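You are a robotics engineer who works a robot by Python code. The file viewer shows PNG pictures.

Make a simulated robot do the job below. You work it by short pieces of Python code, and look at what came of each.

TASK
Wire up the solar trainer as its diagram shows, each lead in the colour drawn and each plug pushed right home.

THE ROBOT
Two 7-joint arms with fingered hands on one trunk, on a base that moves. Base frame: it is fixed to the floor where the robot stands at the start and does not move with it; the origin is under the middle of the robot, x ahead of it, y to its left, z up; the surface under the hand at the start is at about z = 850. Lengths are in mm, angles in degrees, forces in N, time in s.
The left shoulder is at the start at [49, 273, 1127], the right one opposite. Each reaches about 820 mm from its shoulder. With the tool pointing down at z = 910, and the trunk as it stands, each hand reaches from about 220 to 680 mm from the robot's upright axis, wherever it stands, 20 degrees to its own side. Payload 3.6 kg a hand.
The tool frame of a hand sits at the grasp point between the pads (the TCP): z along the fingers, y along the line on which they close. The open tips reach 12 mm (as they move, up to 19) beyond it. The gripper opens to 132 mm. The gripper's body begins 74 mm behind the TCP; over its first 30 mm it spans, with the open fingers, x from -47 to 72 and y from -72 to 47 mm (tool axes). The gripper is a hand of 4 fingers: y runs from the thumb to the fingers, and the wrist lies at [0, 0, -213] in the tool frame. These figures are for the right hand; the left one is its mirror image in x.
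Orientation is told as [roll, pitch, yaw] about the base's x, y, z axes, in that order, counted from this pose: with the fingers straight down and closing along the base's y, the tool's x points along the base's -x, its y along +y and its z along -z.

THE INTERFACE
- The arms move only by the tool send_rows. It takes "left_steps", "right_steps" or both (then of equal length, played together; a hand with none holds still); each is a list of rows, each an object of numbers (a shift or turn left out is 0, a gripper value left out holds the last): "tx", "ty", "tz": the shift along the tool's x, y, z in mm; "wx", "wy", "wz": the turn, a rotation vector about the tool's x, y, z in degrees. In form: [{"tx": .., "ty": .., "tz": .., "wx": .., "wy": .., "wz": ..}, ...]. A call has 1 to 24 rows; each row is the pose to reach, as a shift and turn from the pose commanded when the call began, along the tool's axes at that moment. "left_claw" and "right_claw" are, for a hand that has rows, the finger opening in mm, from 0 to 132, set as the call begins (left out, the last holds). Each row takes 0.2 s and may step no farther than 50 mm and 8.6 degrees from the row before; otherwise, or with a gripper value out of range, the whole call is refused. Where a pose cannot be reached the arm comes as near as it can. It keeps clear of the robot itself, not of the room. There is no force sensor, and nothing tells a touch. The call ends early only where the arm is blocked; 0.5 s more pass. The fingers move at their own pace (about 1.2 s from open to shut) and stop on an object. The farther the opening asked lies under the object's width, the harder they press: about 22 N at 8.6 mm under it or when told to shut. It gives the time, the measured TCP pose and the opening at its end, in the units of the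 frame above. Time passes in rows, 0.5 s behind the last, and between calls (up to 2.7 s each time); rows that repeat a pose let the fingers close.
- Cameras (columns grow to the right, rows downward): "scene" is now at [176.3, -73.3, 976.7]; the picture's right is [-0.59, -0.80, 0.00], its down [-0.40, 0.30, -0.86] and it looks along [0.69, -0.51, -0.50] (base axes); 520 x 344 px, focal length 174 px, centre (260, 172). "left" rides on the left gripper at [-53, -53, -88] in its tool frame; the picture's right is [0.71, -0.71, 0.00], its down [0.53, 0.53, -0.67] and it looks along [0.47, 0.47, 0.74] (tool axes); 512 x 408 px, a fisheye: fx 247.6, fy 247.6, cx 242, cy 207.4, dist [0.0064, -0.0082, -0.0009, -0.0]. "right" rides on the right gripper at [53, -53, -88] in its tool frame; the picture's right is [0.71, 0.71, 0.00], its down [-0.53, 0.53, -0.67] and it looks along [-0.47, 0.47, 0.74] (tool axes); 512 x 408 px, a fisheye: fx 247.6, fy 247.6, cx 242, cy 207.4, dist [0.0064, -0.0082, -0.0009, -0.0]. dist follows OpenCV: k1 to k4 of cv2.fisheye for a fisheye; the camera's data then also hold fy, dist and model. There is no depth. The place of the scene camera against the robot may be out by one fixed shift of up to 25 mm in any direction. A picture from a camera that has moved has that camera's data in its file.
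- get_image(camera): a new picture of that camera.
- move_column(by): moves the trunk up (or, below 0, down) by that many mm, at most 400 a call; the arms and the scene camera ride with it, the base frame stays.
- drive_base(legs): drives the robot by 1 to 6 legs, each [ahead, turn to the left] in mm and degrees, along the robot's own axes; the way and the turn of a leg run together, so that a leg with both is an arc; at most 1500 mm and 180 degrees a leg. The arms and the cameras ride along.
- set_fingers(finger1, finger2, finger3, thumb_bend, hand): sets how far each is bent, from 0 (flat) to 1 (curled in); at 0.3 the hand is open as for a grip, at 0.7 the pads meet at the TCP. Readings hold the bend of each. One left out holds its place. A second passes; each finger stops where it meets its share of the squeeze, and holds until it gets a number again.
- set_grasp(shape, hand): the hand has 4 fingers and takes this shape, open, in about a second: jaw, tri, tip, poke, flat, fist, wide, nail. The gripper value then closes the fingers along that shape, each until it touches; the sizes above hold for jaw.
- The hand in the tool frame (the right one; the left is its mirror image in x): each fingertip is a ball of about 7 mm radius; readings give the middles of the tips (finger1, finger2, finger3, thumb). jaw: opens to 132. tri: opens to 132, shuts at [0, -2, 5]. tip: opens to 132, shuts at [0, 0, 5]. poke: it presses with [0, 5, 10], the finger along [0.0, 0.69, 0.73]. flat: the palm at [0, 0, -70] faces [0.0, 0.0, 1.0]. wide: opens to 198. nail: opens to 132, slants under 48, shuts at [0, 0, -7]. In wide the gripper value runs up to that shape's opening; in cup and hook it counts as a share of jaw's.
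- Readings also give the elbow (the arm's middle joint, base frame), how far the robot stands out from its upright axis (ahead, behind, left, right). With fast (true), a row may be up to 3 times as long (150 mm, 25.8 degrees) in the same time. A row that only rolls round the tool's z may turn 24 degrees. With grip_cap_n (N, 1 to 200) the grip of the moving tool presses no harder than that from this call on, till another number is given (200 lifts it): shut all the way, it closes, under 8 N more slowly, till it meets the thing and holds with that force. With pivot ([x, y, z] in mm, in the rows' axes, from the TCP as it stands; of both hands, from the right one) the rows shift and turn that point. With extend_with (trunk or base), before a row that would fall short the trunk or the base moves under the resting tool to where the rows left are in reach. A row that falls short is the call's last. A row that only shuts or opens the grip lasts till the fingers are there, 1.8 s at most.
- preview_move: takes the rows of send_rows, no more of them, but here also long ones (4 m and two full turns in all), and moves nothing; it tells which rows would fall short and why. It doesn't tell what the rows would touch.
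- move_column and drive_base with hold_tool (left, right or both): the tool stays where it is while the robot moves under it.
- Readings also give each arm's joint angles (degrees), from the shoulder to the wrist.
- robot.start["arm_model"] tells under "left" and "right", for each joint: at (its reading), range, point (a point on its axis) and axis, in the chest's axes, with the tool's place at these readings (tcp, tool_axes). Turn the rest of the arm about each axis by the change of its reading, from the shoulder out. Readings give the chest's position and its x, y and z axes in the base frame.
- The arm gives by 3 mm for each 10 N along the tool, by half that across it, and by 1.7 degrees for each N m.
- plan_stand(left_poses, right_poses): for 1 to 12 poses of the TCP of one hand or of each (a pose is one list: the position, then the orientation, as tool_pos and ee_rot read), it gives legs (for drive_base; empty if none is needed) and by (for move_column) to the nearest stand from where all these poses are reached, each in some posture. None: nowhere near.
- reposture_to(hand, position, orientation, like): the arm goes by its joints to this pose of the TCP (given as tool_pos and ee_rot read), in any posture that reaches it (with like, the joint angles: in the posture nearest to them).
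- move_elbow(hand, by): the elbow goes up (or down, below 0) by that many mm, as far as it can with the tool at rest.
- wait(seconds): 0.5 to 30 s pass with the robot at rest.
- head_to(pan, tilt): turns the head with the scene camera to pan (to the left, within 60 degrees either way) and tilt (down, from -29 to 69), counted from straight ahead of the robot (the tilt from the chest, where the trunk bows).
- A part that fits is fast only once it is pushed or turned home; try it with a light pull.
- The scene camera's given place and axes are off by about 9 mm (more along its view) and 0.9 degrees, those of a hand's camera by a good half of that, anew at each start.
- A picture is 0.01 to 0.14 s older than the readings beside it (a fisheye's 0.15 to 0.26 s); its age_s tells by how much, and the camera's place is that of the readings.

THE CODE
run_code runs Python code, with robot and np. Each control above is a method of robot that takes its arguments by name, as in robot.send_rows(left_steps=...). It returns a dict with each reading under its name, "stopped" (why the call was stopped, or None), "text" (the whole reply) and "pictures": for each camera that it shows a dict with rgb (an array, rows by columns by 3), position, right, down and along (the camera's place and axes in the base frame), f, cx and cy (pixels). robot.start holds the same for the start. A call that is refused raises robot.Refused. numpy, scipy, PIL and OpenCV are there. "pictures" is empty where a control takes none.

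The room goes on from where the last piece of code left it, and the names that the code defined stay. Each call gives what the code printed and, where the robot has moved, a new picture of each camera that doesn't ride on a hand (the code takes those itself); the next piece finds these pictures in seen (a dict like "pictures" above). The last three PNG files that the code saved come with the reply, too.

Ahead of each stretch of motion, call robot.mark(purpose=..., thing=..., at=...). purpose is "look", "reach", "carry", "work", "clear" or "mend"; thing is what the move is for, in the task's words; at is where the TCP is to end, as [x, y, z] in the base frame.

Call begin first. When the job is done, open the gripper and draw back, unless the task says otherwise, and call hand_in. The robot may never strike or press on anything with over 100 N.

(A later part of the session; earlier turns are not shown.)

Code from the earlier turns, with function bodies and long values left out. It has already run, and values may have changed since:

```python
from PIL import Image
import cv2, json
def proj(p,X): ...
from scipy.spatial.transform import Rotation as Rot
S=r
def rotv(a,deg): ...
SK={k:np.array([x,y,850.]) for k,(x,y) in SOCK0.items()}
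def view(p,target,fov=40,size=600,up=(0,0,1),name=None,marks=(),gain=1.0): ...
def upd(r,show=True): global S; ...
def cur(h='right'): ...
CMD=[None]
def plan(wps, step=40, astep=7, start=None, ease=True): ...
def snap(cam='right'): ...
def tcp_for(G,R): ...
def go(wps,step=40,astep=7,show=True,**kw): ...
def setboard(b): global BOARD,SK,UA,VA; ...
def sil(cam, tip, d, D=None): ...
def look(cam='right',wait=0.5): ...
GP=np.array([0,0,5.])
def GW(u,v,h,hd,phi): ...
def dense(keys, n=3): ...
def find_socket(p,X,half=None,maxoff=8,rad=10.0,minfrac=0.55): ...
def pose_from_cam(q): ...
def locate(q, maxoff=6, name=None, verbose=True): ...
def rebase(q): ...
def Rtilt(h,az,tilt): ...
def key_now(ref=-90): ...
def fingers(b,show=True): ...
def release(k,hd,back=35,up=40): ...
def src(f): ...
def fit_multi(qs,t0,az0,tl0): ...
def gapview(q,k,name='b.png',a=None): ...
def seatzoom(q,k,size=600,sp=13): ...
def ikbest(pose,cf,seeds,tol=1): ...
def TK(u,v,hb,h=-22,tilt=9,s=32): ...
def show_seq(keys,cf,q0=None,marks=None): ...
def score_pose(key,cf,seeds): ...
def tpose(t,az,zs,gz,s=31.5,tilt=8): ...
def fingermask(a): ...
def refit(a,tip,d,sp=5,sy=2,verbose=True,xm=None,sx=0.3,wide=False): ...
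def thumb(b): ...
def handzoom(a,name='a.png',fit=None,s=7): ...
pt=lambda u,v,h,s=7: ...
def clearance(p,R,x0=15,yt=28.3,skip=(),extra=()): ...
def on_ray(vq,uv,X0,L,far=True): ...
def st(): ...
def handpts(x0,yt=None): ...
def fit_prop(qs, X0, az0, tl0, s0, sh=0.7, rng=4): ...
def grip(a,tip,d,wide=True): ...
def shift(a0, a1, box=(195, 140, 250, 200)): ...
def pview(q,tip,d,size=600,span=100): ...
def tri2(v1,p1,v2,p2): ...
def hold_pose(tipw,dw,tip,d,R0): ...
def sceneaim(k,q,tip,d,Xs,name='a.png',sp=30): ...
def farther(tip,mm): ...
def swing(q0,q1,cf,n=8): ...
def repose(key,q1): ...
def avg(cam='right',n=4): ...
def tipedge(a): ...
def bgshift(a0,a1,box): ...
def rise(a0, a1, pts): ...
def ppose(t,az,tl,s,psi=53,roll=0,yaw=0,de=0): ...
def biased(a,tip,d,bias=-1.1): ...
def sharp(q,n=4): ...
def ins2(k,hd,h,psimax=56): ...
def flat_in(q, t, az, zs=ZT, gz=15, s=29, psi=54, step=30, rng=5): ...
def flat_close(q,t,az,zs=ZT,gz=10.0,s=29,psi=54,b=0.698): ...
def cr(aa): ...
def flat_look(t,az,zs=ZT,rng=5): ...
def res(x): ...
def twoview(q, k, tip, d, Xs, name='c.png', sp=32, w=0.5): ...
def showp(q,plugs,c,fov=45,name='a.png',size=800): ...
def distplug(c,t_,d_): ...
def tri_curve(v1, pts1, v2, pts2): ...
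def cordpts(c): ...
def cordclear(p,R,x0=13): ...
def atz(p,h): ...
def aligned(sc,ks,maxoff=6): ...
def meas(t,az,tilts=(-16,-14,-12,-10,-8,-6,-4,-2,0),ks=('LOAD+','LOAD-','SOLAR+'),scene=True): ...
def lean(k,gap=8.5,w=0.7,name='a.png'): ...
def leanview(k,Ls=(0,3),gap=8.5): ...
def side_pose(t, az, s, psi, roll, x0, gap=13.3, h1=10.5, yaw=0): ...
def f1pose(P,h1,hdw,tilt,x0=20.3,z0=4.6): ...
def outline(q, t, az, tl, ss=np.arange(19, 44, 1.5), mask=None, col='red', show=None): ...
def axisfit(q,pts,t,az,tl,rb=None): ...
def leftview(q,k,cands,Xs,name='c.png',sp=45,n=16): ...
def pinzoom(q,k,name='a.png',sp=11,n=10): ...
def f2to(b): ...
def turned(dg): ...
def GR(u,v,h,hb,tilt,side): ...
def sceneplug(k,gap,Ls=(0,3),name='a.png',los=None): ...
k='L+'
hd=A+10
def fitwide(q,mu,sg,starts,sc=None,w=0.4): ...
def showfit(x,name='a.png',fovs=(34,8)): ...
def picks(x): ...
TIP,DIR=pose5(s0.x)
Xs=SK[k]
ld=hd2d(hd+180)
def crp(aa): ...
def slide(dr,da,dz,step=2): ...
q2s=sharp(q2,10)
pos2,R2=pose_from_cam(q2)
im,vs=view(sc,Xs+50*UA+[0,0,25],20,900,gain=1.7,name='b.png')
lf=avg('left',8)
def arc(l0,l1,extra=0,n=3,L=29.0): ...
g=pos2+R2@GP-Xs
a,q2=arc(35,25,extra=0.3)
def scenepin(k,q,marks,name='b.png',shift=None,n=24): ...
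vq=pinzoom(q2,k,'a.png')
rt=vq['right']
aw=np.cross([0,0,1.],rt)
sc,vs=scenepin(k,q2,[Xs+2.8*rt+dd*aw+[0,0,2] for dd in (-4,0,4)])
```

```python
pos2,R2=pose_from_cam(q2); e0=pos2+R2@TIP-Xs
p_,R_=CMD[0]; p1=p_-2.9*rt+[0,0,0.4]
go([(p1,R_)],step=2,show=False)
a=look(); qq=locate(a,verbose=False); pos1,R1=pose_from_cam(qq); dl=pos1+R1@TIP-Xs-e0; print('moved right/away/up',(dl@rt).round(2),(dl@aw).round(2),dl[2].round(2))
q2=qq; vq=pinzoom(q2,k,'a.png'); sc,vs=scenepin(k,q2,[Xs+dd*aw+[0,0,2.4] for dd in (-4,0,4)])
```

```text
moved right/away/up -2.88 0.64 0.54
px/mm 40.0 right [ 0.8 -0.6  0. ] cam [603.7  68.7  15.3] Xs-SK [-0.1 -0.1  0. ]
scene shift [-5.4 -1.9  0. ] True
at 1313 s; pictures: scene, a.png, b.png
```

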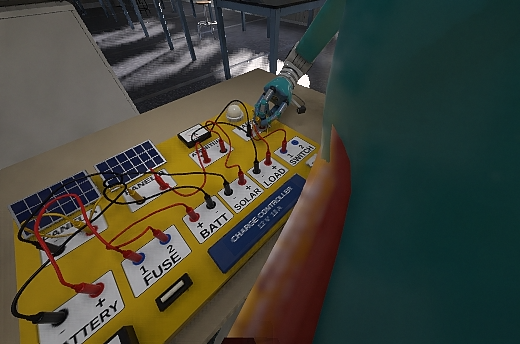

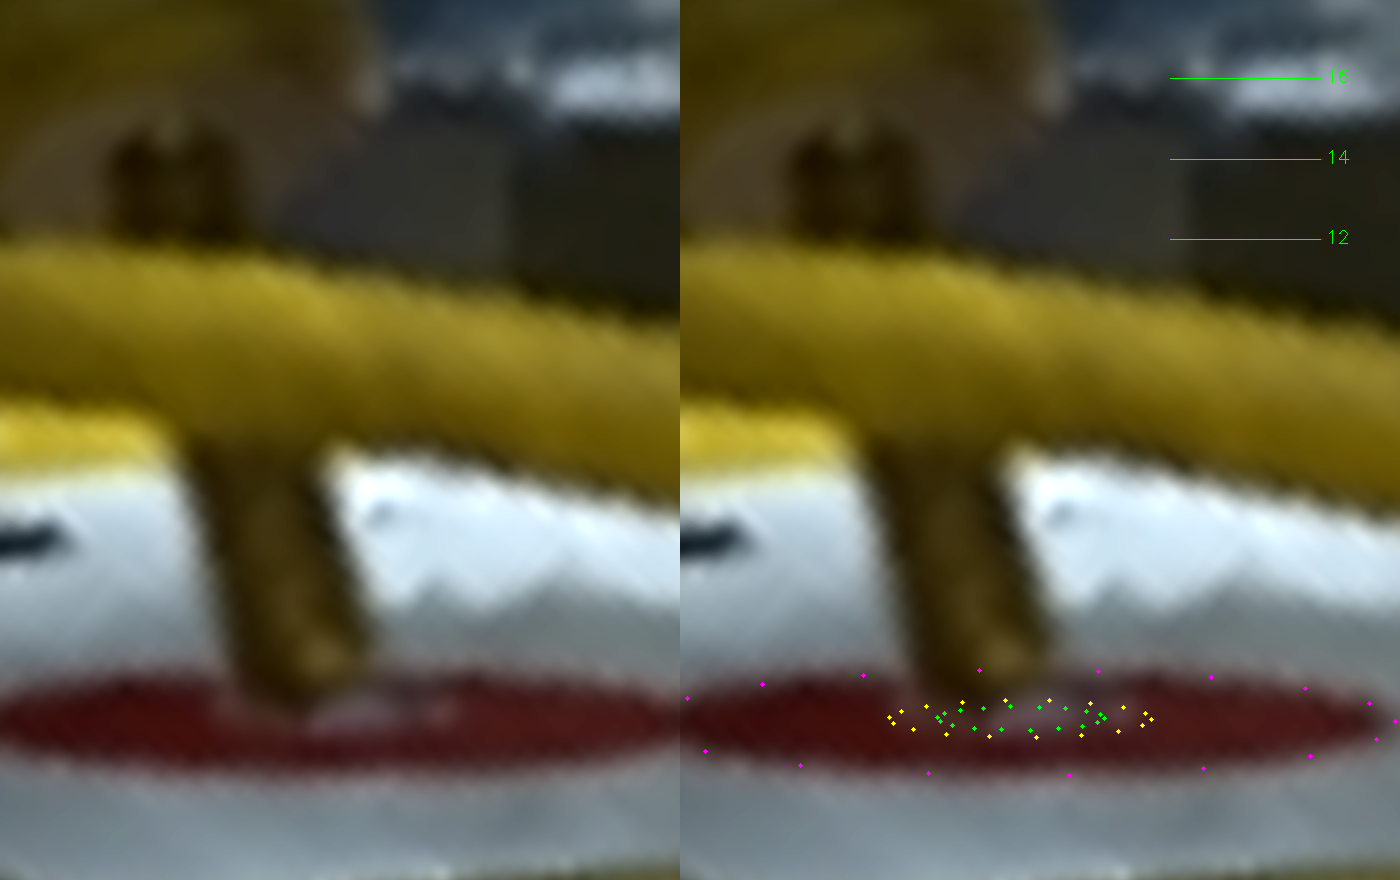

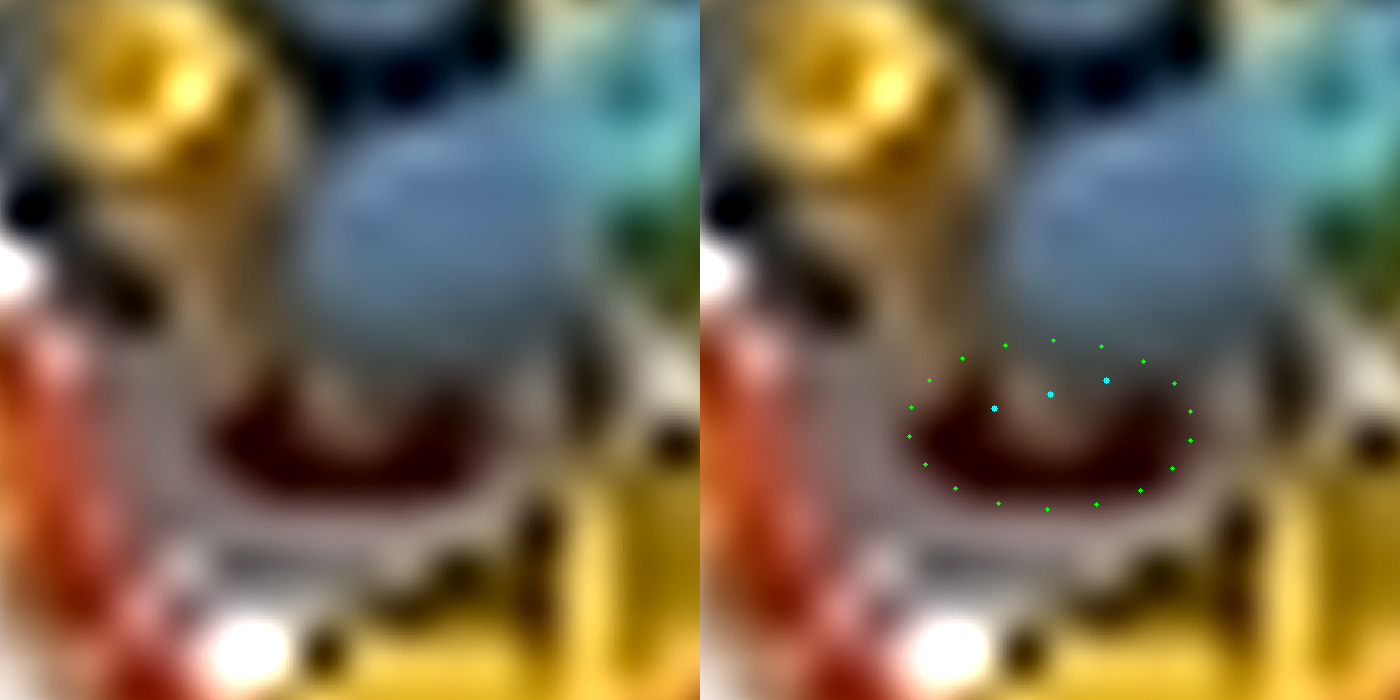

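```python
rt=vq['right']; aw=np.cross([0,0,1.],rt); e0=pos1+R1@TIP-Xs
p_,R_=CMD[0]; go([(p_+0.7*rt-0.3*aw-[0,0,0.8],R_),(p_+0.8*rt-0.5*aw-[0,0,2.8],R_)],step=2,show=False)
a=look(); q2=locate(a,verbose=False); pos2,R2=pose_from_cam(q2); dl=pos2+R2@TIP-Xs-e0; print('moved right/away/up',(dl@rt).round(2),(dl@aw).round(2),dl[2].round(2),'meas-cmd',(cur()[0]-CMD[0][0]).round(1),list(q2.get('ob',{})))
vq=pinzoom(q2,k,'a.png')
```

```text
moved right/away/up 0.75 -0.89 -2.82 meas-cmd [-0.4 -1.5  1.4] ['SW2', 'L+']
px/mm 40.0 right [ 0.8 -0.6  0. ] cam [604.8  68.9  12.5] Xs-SK [-0. -0.  0.]
at 1314 s; pictures: scene, a.png
```

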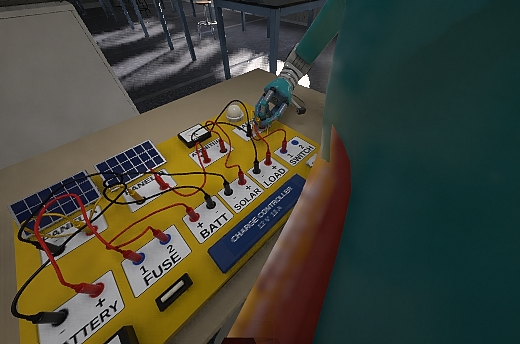

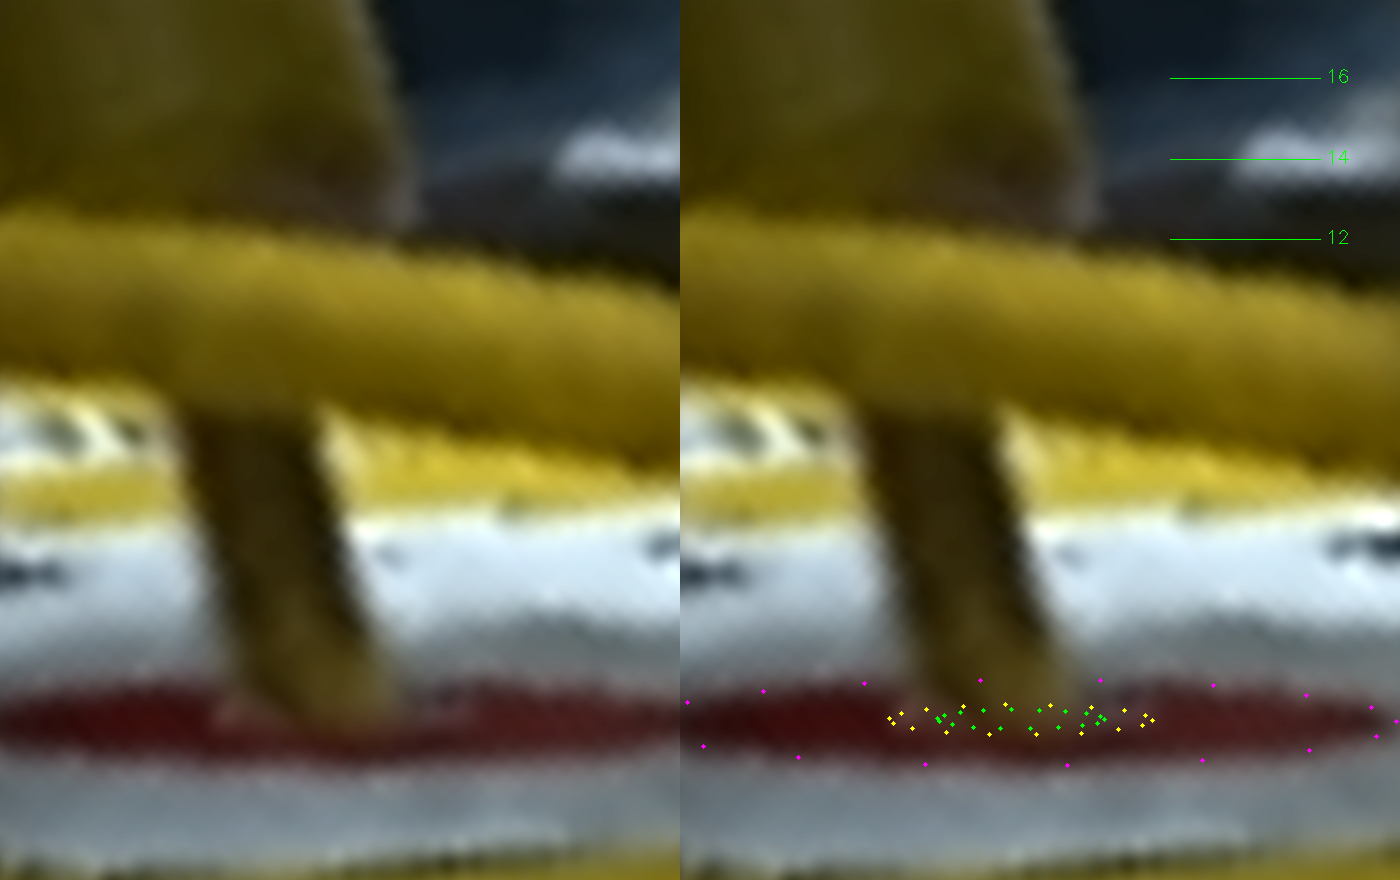

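```python
sd=np.cross(ld,[0,0,1.])
def gnow(q2):
    pos2,R2=pose_from_cam(q2); g=pos2+R2@GP-Xs; return np.array([g@ld,g@sd,g[2]])
def gmove(q2,targets,step=2.0):
    g=gnow(q2); p_,R_=CMD[0]
    go([(p_+(t_[0]-g[0])*ld+(t_[1]-g[1])*sd+[0,0,t_[2]-g[2]],R_) for t_ in targets],step=step,show=False)
    a=look(); q3=locate(a,verbose=False); print('G-hole ld/side/h',gnow(q3).round(1),'meas-cmd',(cur()[0]-CMD[0][0]).round(1),S['right_fingertips'][:3],list(q3.get('ob',{})))
    pinzoom(q3,k); Image.fromarray(cr(sharp(a))).save('b.png'); return a,q3
g=gnow(q2); print(g.round(1)); L0=np.hypot(g[0],g[2]); print(L0)
tg=[(g[0]*(1-w)+6.5*w,g[1]*(1-w)+0.8*w,np.sqrt((L0-0.4-0.6*w)**2-(g[0]*(1-w)+6.5*w)**2)) for w in (0.33,0.66,1.0)]; print(np.round(tg,1))
a,q2=gmove(q2,tg)
```

```text
[10.5 -3.2 22.4]
24.719769797088446
[[ 9.2 -1.9 22.3]
 [ 7.8 -0.6 22.6]
 [ 6.5  0.8 22.8]]
G-hole ld/side/h [ 5.7  0.6 23.1] meas-cmd [-1.1 -1.1  1.5] [[7.9, 0.4, 5.7], [-0.6, -4.8, -9.8], [-9.8, -0.1, 6.8]] ['SW2', 'L+']
px/mm 40.0 right [ 0.83 -0.55  0.  ] cam [608.7  73.5  13.1] Xs-SK [0.  0.1 0. ]
at 1316 s; pictures: scene, a.png, b.png
```

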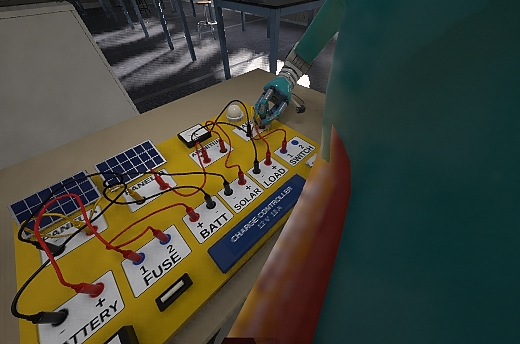

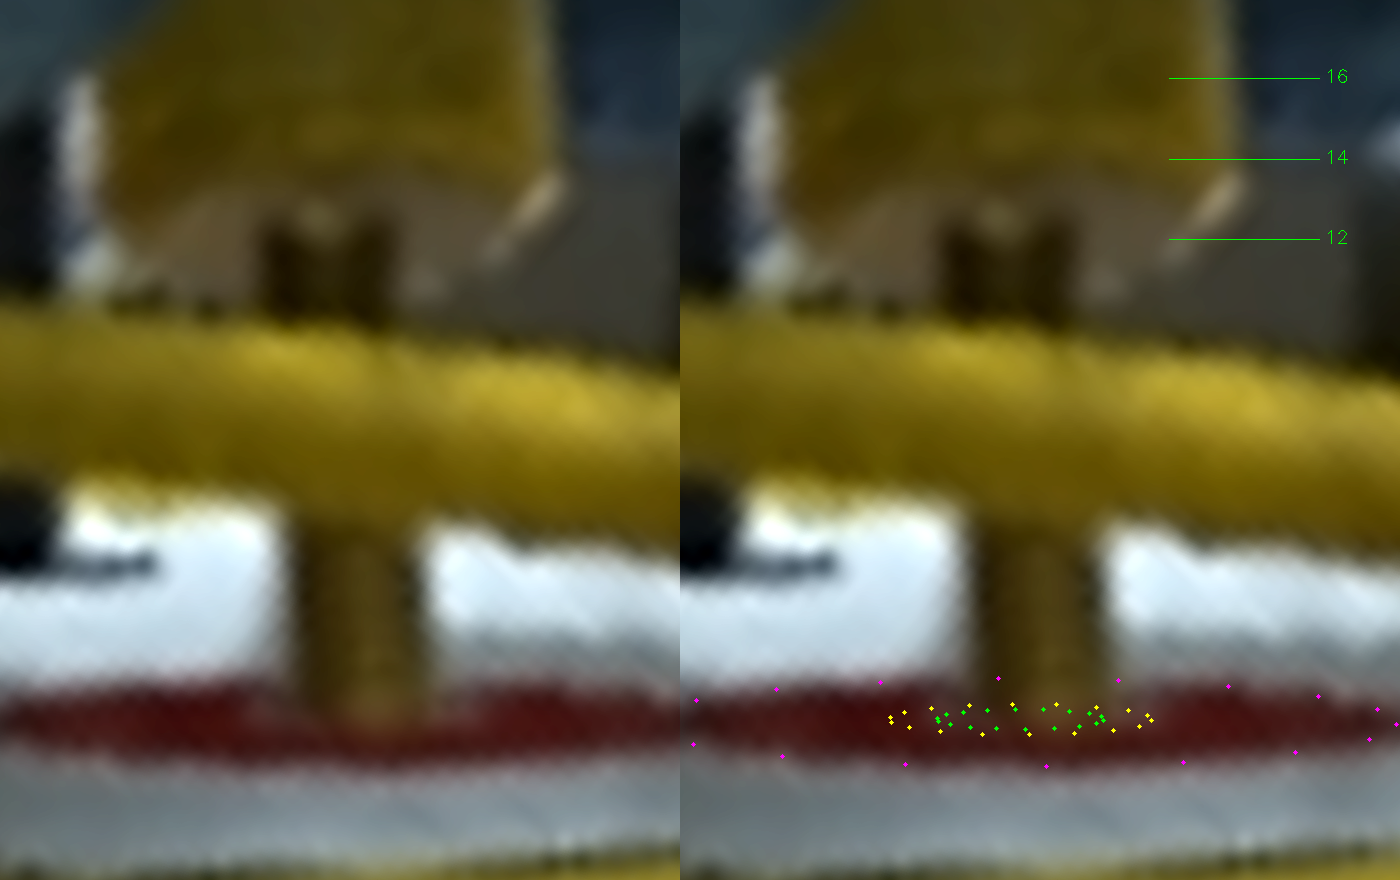

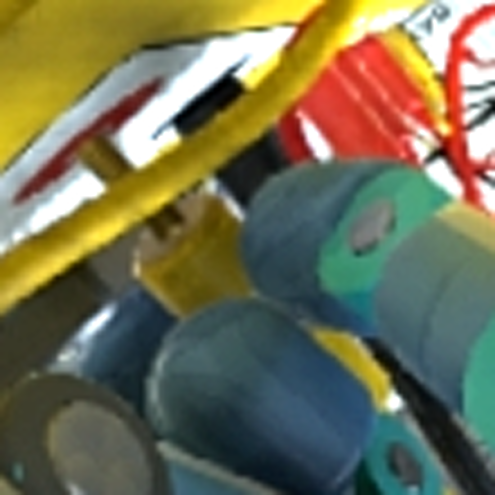

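```python
g=gnow(q2)
a,q2=gmove(q2,[(3.8,0.8,23.0),(1.9,1.0,22.6),(0.2,1.1,21.8)])
los=(Xs-q2['position']); los[2]=0; los/=np.linalg.norm(los)
gapview(q2,k,'b.png',a=a)
sc,vs=scenepin(k,q2,[Xs+[0,0,h] for h in (0,10,20)],name='c.png')
im,vq=view(sc,Xs+[0,0,25],8,700,gain=1.6)
for u,v in proj(vq,sil(sc['position'],Xs+[0,0,-5.5],np.array([0,0,-1.]))[0]): cv2.circle(im,(int(round(u)),int(round(v))),2,(0,255,255),-1)
Image.fromarray(im).save('c.png')
```

```text
G-hole ld/side/h [ 0.7  1.7 22.8] meas-cmd [-0.2 -1.8  3.6] [[8.9, 0.6, 5.3], [-0.3, -4.9, -11.4], [-9.0, 0.5, 6.6]] ['SW2', 'L+']
px/mm 40.0 right [ 0.85 -0.53  0.  ] cam [613.5  75.3  12.7] Xs-SK [0.1 0.2 0. ]
scene shift [-5.2 -2.1  0. ] True
at 1318 s; pictures: scene, a.png, b.png, c.png
```

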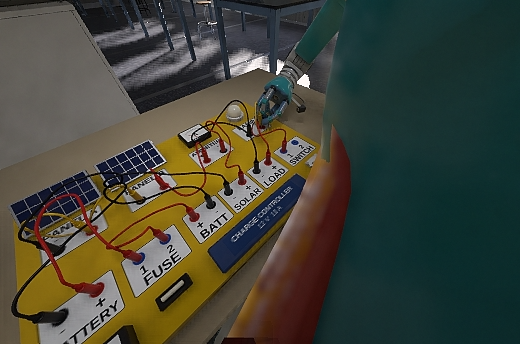

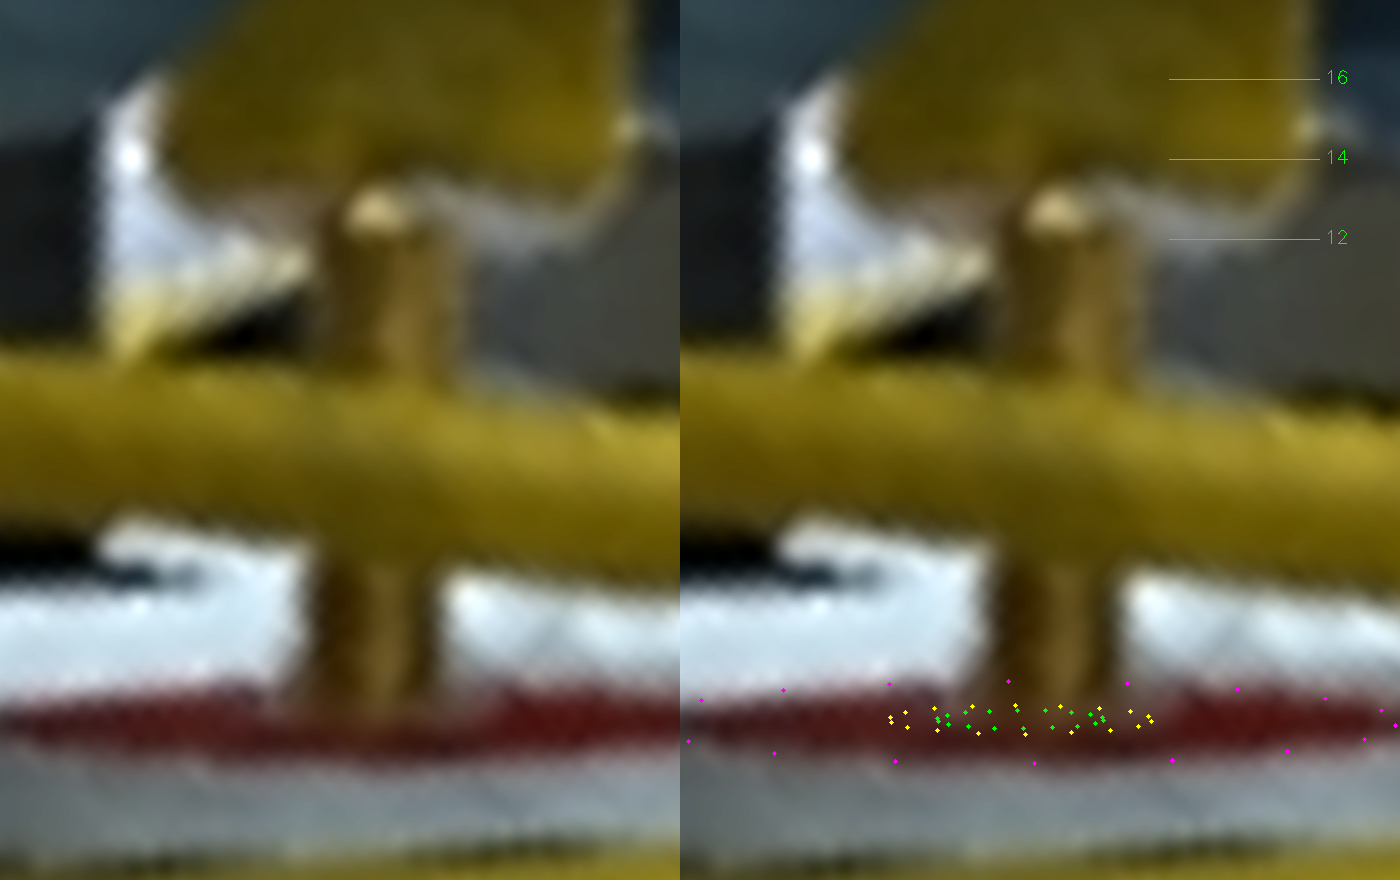

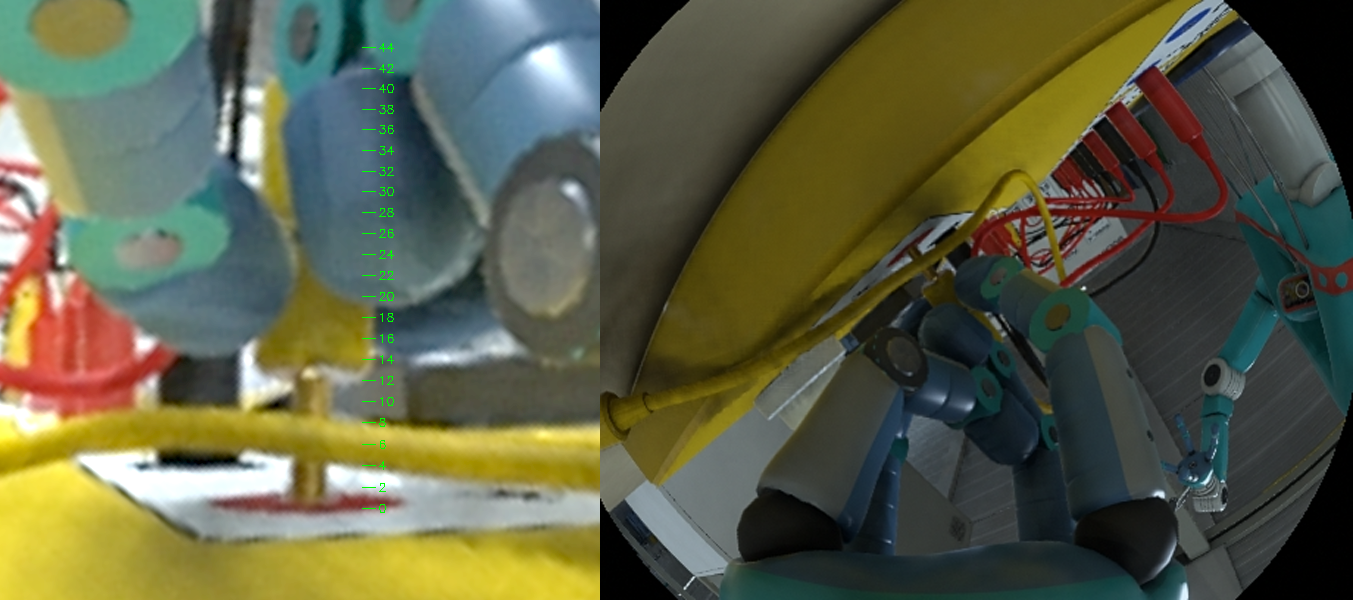

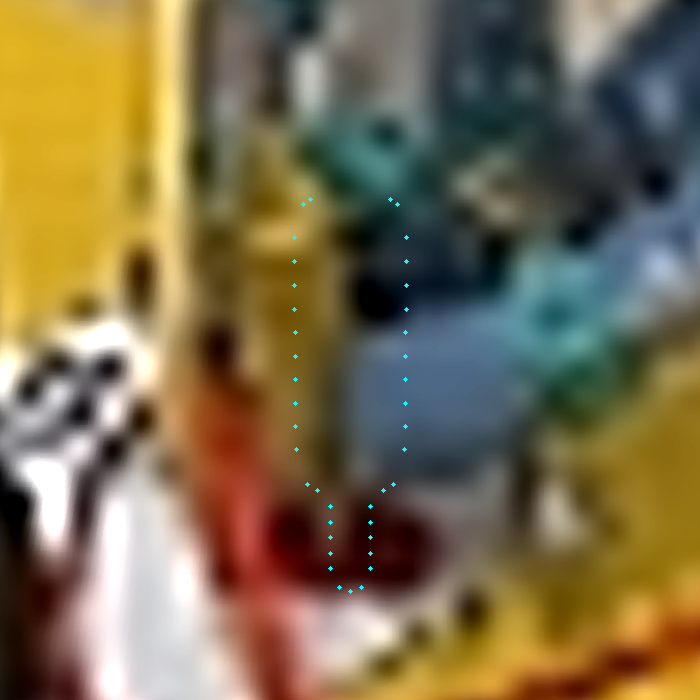

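```python
rebase(q2); p_,R_=CMD[0]; piv=Xs+[0,0,-2.0]; rt=np.cross(los,[0,0,1.])
ax=np.cross([0,0,1.],-ld); Rr=rotv(ax,6.0)
sh=-1.1*rt+0.4*los+[0,0,0.3]
pn=piv+Rr@(p_-piv)+sh; Rn=Rr@R_; print('hand tilt',np.degrees(np.arccos(-Rn[2,2])).round(1),clearance(pn-[0,0,3.5],Rn,x0=9))
go([(pn,Rn)],step=2,astep=2,show=False)
a=snap('right'); qq=locate(a,verbose=False); print('G',gnow(qq).round(1))
go([(pn-[0,0,3.3],Rn)],step=1.7,show=False)
a=look(); q2=locate(a,verbose=False); print('G',gnow(q2).round(1),'meas-cmd',(cur()[0]-CMD[0][0]).round(1),S['right_fingertips'][:3],list(q2.get('ob',{})))
gapview(q2,k,'b.png',a=a)
sc,vs=scenepin(k,q2,[],name='c.png')
im,vq=view(sc,Xs+[0,0,25],8,700,gain=1.6)
for u,v in proj(vq,sil(sc['position'],Xs+[0,0,-5.5],np.array([0,0,-1.]))[0]): cv2.circle(im,(int(round(u)),int(round(v))),2,(0,255,255),-1)
Image.fromarray(im).save('c.png'); vq=pinzoom(q2,k)
```

```text
hand tilt 69.6 [('board', (1.8, 'thumb')), ('table', (10.2, 'camera')), ('L-', (37.1, 'f3'))]
G [ 0.1 -0.  23.3]
G [ 0.7  0.3 21.3] meas-cmd [-0.3 -0.1  1.7] [[8.9, 0.6, 5.3], [-0.3, -4.9, -11.4], [-9.0, 0.5, 6.6]] []
scene shift [-5.  -2.3  0. ] False
px/mm 40.0 right [ 0.84 -0.54  0.  ] cam [ 6.12e+02  7.38e+01 -1.00e-01] Xs-SK [0. 0. 0.]
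at 1321 s; pictures: scene, b.png, c.png, a.png
```

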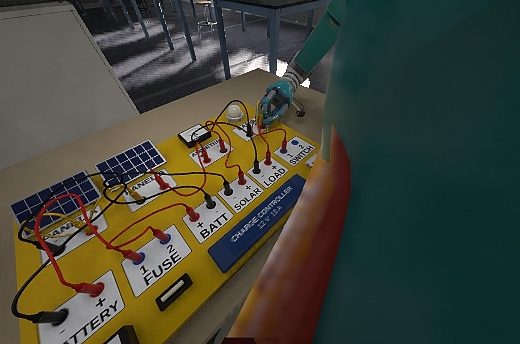

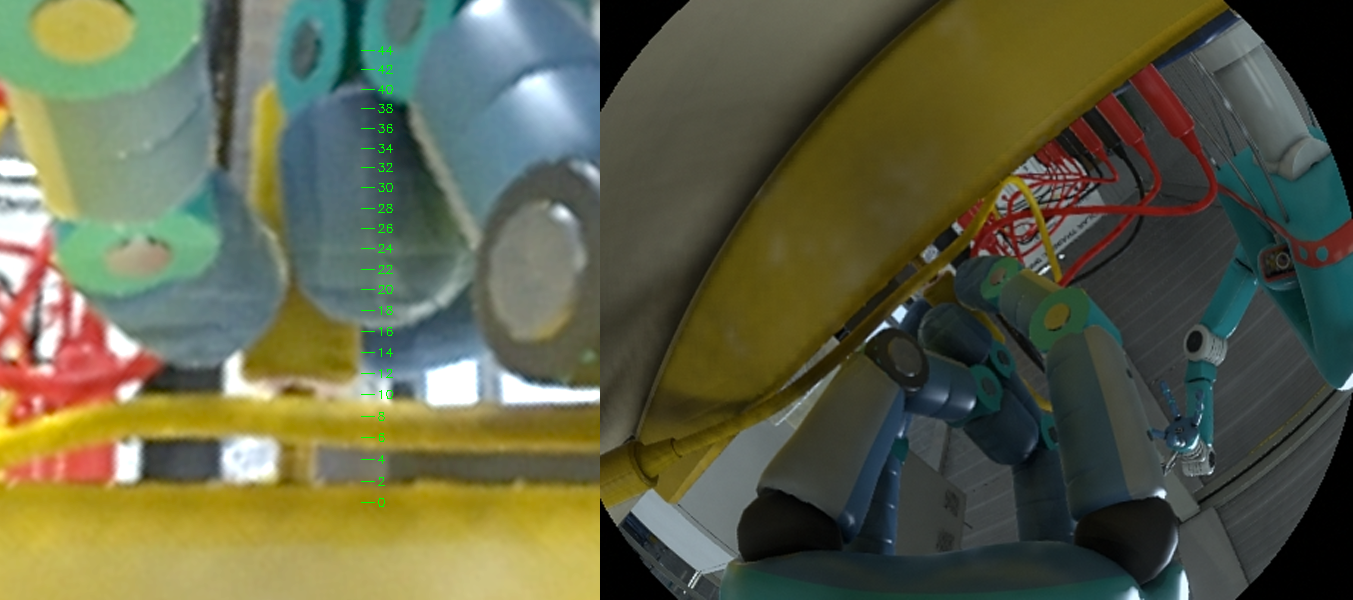

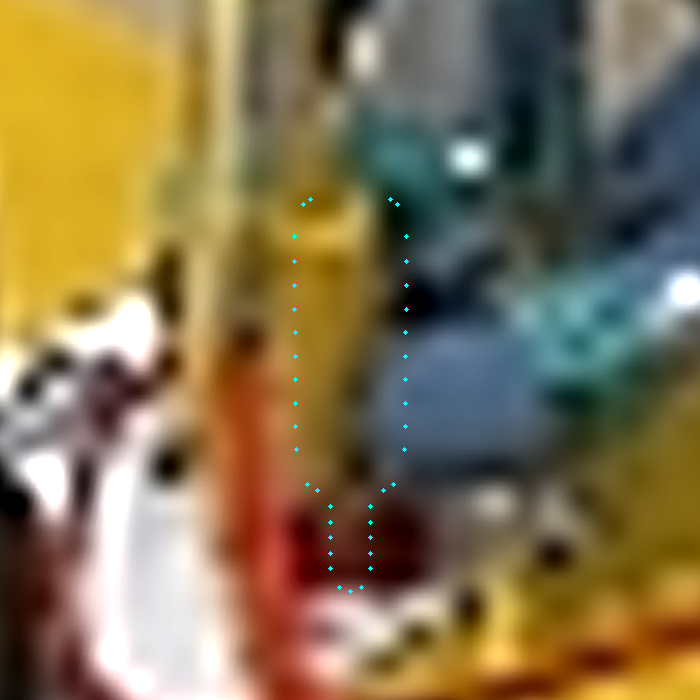

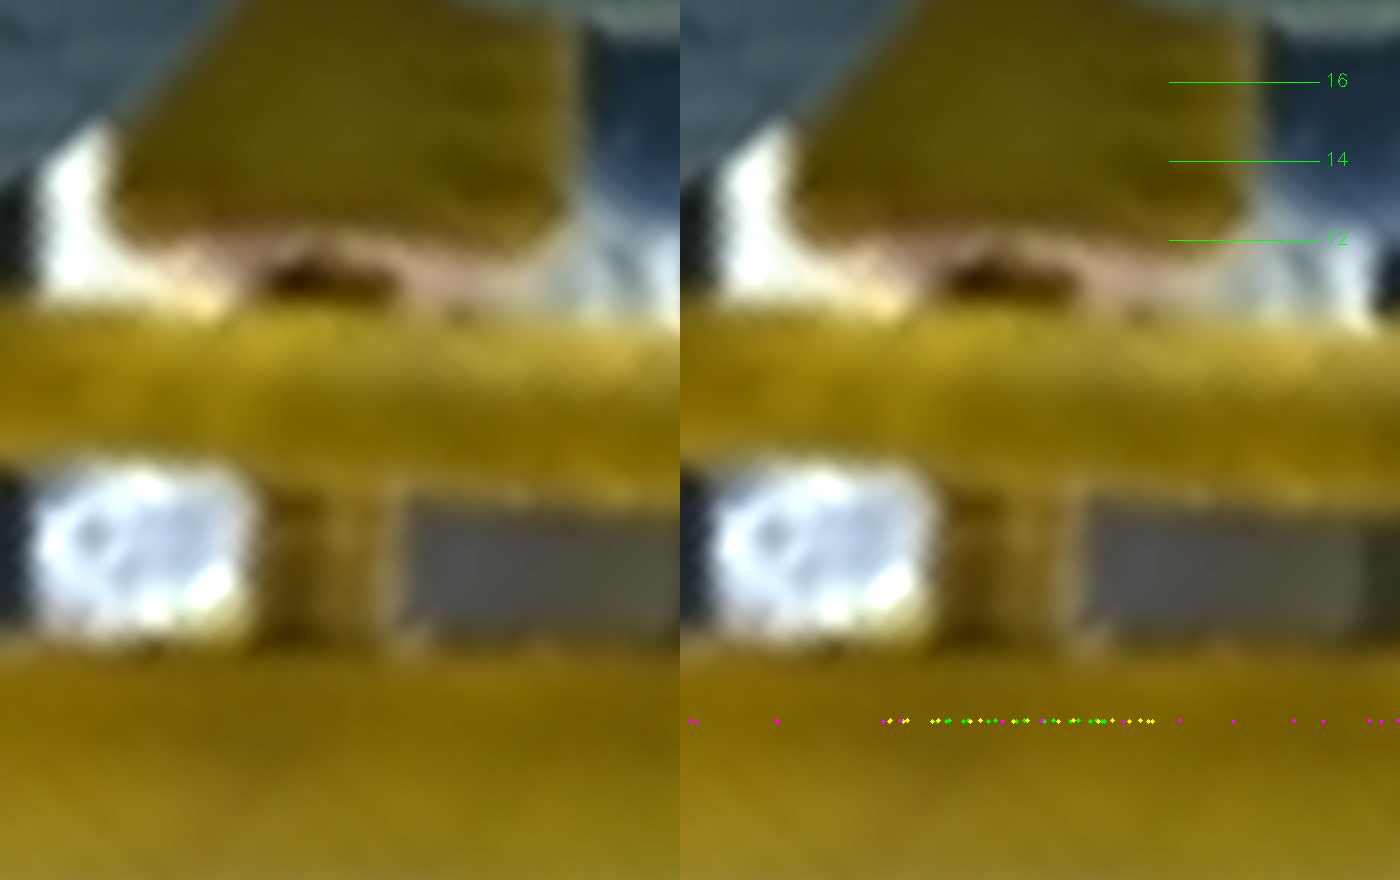

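```python
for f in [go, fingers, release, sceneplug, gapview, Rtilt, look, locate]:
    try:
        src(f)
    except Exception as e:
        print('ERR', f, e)
print(k, hd, Xs, ld, los, rt)
print(key_now() if 'key_now' in globals() else None)
```

```text
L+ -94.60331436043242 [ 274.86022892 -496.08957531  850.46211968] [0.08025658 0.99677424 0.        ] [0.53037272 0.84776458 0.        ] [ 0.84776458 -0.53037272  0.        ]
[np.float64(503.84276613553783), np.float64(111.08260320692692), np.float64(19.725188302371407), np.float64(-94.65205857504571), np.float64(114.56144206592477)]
at 1321 s; pictures: none, as the robot has not moved
```

```python
Rp=Rtilt('right',hd,-48)
print(np.degrees(Rot.from_matrix(Rp@CMD[0][1].T).as_rotvec()).round(1))
import inspect
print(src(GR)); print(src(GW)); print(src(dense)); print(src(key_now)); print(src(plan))
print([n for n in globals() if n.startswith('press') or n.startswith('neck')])
```

```text
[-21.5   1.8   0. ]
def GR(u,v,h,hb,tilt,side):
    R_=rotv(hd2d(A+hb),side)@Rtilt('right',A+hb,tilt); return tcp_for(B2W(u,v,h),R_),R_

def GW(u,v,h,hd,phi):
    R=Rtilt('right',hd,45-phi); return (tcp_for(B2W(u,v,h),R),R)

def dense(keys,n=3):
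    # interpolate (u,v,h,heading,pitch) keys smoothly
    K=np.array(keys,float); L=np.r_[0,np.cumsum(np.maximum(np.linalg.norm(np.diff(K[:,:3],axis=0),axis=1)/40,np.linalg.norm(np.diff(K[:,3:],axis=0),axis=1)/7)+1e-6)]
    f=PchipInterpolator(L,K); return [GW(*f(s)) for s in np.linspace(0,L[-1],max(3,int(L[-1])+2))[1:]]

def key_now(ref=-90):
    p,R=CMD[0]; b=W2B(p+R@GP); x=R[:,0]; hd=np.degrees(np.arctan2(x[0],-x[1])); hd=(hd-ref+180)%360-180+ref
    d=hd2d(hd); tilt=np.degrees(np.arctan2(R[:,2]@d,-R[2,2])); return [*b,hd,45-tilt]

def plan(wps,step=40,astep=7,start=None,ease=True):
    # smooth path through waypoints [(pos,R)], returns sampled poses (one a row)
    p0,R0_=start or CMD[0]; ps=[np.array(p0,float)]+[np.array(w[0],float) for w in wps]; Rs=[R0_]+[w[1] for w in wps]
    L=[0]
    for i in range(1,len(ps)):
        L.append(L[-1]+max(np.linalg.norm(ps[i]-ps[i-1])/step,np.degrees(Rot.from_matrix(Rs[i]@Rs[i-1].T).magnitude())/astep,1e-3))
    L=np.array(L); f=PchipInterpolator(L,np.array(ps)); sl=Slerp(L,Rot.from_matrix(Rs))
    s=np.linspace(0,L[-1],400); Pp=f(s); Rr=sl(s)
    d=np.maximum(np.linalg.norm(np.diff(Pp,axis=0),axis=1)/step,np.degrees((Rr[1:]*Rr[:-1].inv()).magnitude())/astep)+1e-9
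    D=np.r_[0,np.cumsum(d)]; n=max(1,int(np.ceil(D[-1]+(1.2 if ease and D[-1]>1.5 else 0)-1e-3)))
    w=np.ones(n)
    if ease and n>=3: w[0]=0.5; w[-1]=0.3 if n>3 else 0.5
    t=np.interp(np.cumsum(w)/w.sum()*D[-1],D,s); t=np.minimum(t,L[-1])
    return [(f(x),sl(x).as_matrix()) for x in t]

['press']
at 1321 s; pictures: none, as the robot has not moved
```

```python
Gn=Xs+[0,0,48.6]+1.0*ld
robot.mark(purpose="work",thing="yellow plug in L+",at=list(tcp_for(Gn,Rp).round()))
r=upd(robot.set_fingers(finger1=0.64,finger2=0.95,finger3=0.64,hand='right'),False)
go([(tcp_for(Gn,Rp),Rp)],step=14)
a=look(); q=locate(a); print((pose_from_cam(q)[0]-CMD[0][0]).round(1))
gapview(q,k,a=a); sceneplug(k,10.5,Ls=(0,4,8),los=los)
```

```text
t 1323.5 stop None pos [274.5, -498.7, 901.3] [48.2, 0.0, -4.7] q [39.4, 80.6, -94.2, 75.5, -10.2, 55.3, 43.3] elb [91.9, -622.7, 1277.3] chest [-58.1, -52.6, 1316.0] [-57.7, -54.3, 1.4]
  meas-cmd [-0.1  0.1 -1.1] [ 0.2 -0.  -0.1]
located by 1 sockets: shift [ 0.5 -0.6 -0.4] rot [-0.   -0.03 -0.01] rms 0.01
[-0.7 -0.1 -1.9]
at 1324 s; pictures: scene, b.png, a.png
```

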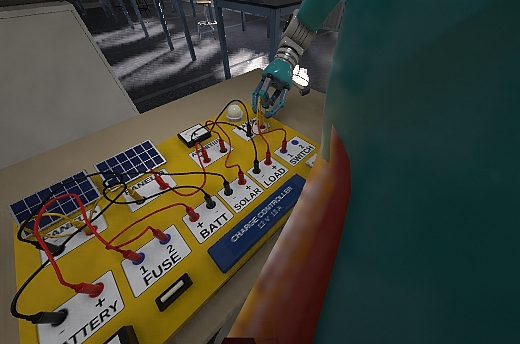

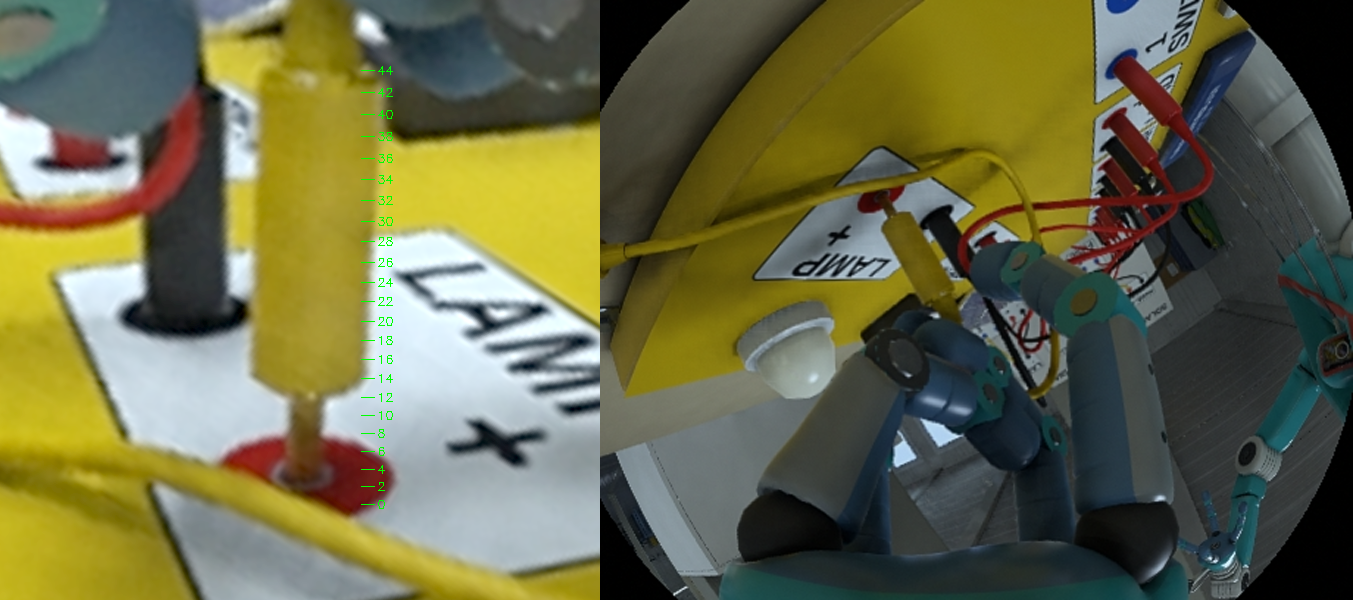

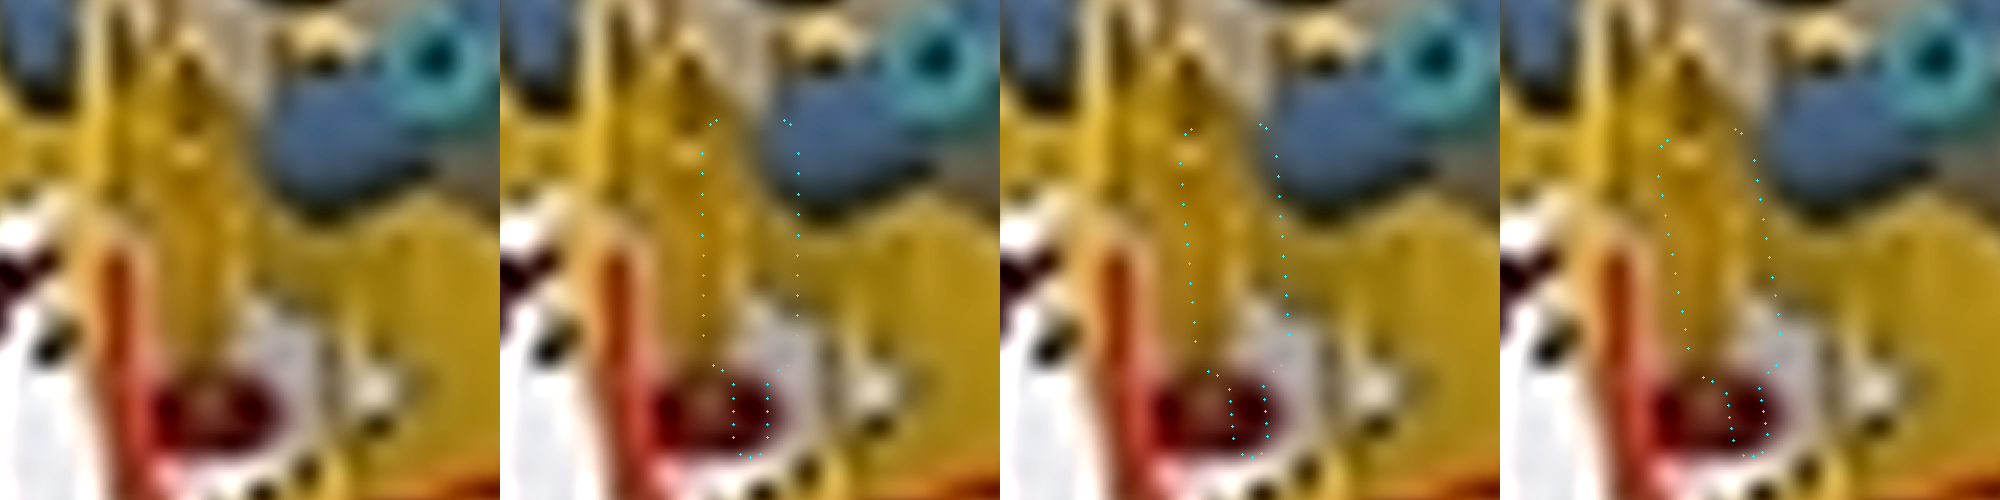

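```python
rebase(q)
Gn=Xs+3.8*los+1.0*rt+[0,0,50.0]
go([(tcp_for(Gn,Rp),Rp)],step=8,show=False)
fingers(0.73)
go([(tcp_for(Xs+0.8*ld+[0,0,48.5],Rp),Rp)],step=4)
a=look(); q=locate(a); print((pose_from_cam(q)[0]-CMD[0][0]).round(1), S['right_fingertips'])
gapview(q,k,a=a)
sc=avg('scene',16); cc=Xs+[0,0,25]; im,vq=view(sc,cc,2*np.degrees(np.arctan(35/np.linalg.norm(cc-sc['position']))),600,gain=1.6); Image.fromarray(im).save('a.png')
```

```text
tips [6.3, -0.5, 4.2] [-8.0, -0.3, 5.5]
t 1326.8 stop None pos [275.4, -499.4, 903.8] [47.9, 0.1, -4.7] q [40.0, 81.1, -94.4, 76.0, -10.8, 55.1, 44.0] elb [93.2, -620.4, 1281.0] chest [-58.3, -52.4, 1316.0] [-57.6, -54.3, 1.4]
  meas-cmd [ 0.8 -0.4  1.5] [-0.1  0.1 -0.1]
located by 1 sockets: shift [ 0.2 -0.9 -1.1] rot [ 0.03 -0.04 -0.01] rms 0.02
[ 0.4 -1.1  2.1] [[6.3, -0.5, 4.2], [0.0, -7.0, -18.4], [-8.0, -0.3, 5.5], [0.5, 22.5, -36.3]]
at 1327 s; pictures: scene, b.png, a.png
```

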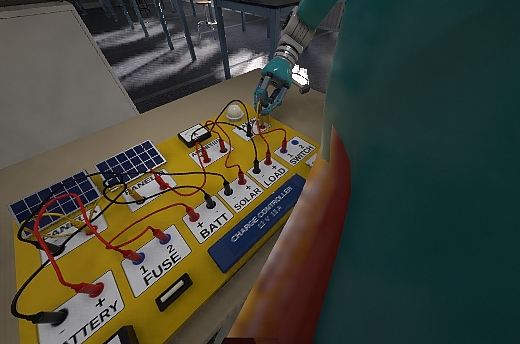

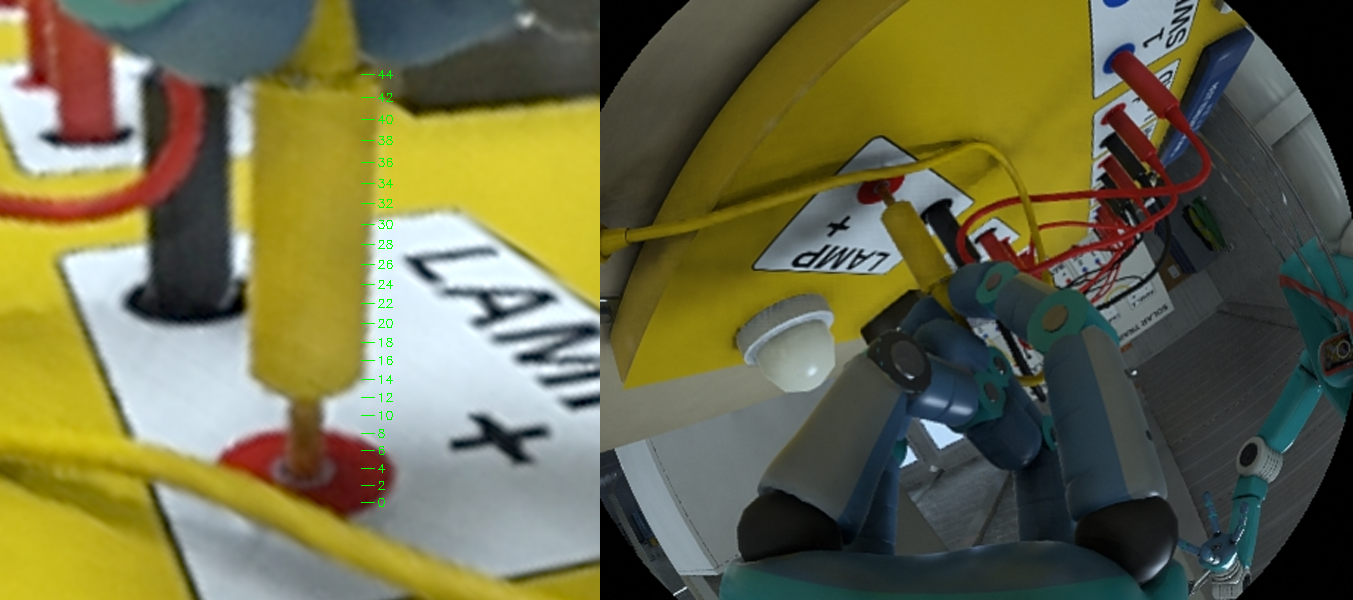

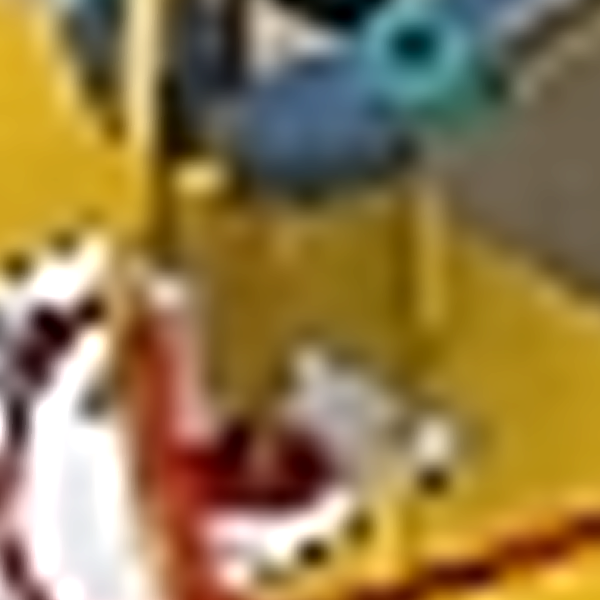

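```python
go([(tcp_for(Xs+1.4*ld-0.3*rt+[0,0,39.0],Rp),Rp)],step=4)
a=look(); q=locate(a); print((pose_from_cam(q)[0]-CMD[0][0]).round(1), S['right_fingertips'])
gapview(q,k,a=a)
```

```text
t 1328.6 stop None pos [275.1, -498.2, 897.6] [48.0, 0.1, -4.7] q [39.3, 79.8, -94.1, 74.5, -10.4, 55.4, 43.4] elb [92.3, -622.8, 1275.9] chest [-58.6, -52.1, 1316.1] [-57.6, -54.3, 1.4]
  meas-cmd [0.7 0.  4.8] [ 0.   0.1 -0.1]
located by 1 sockets: shift [-0.5 -0.1 -0.7] rot [ 0.03 -0.    0.  ] rms 0.01
[1.5 0.6 3.5] [[6.3, -0.5, 4.2], [-0.3, -7.3, -19.9], [-6.8, 0.4, 4.0], [-0.2, 23.1, -38.6]]
at 1329 s; pictures: scene, b.png
```

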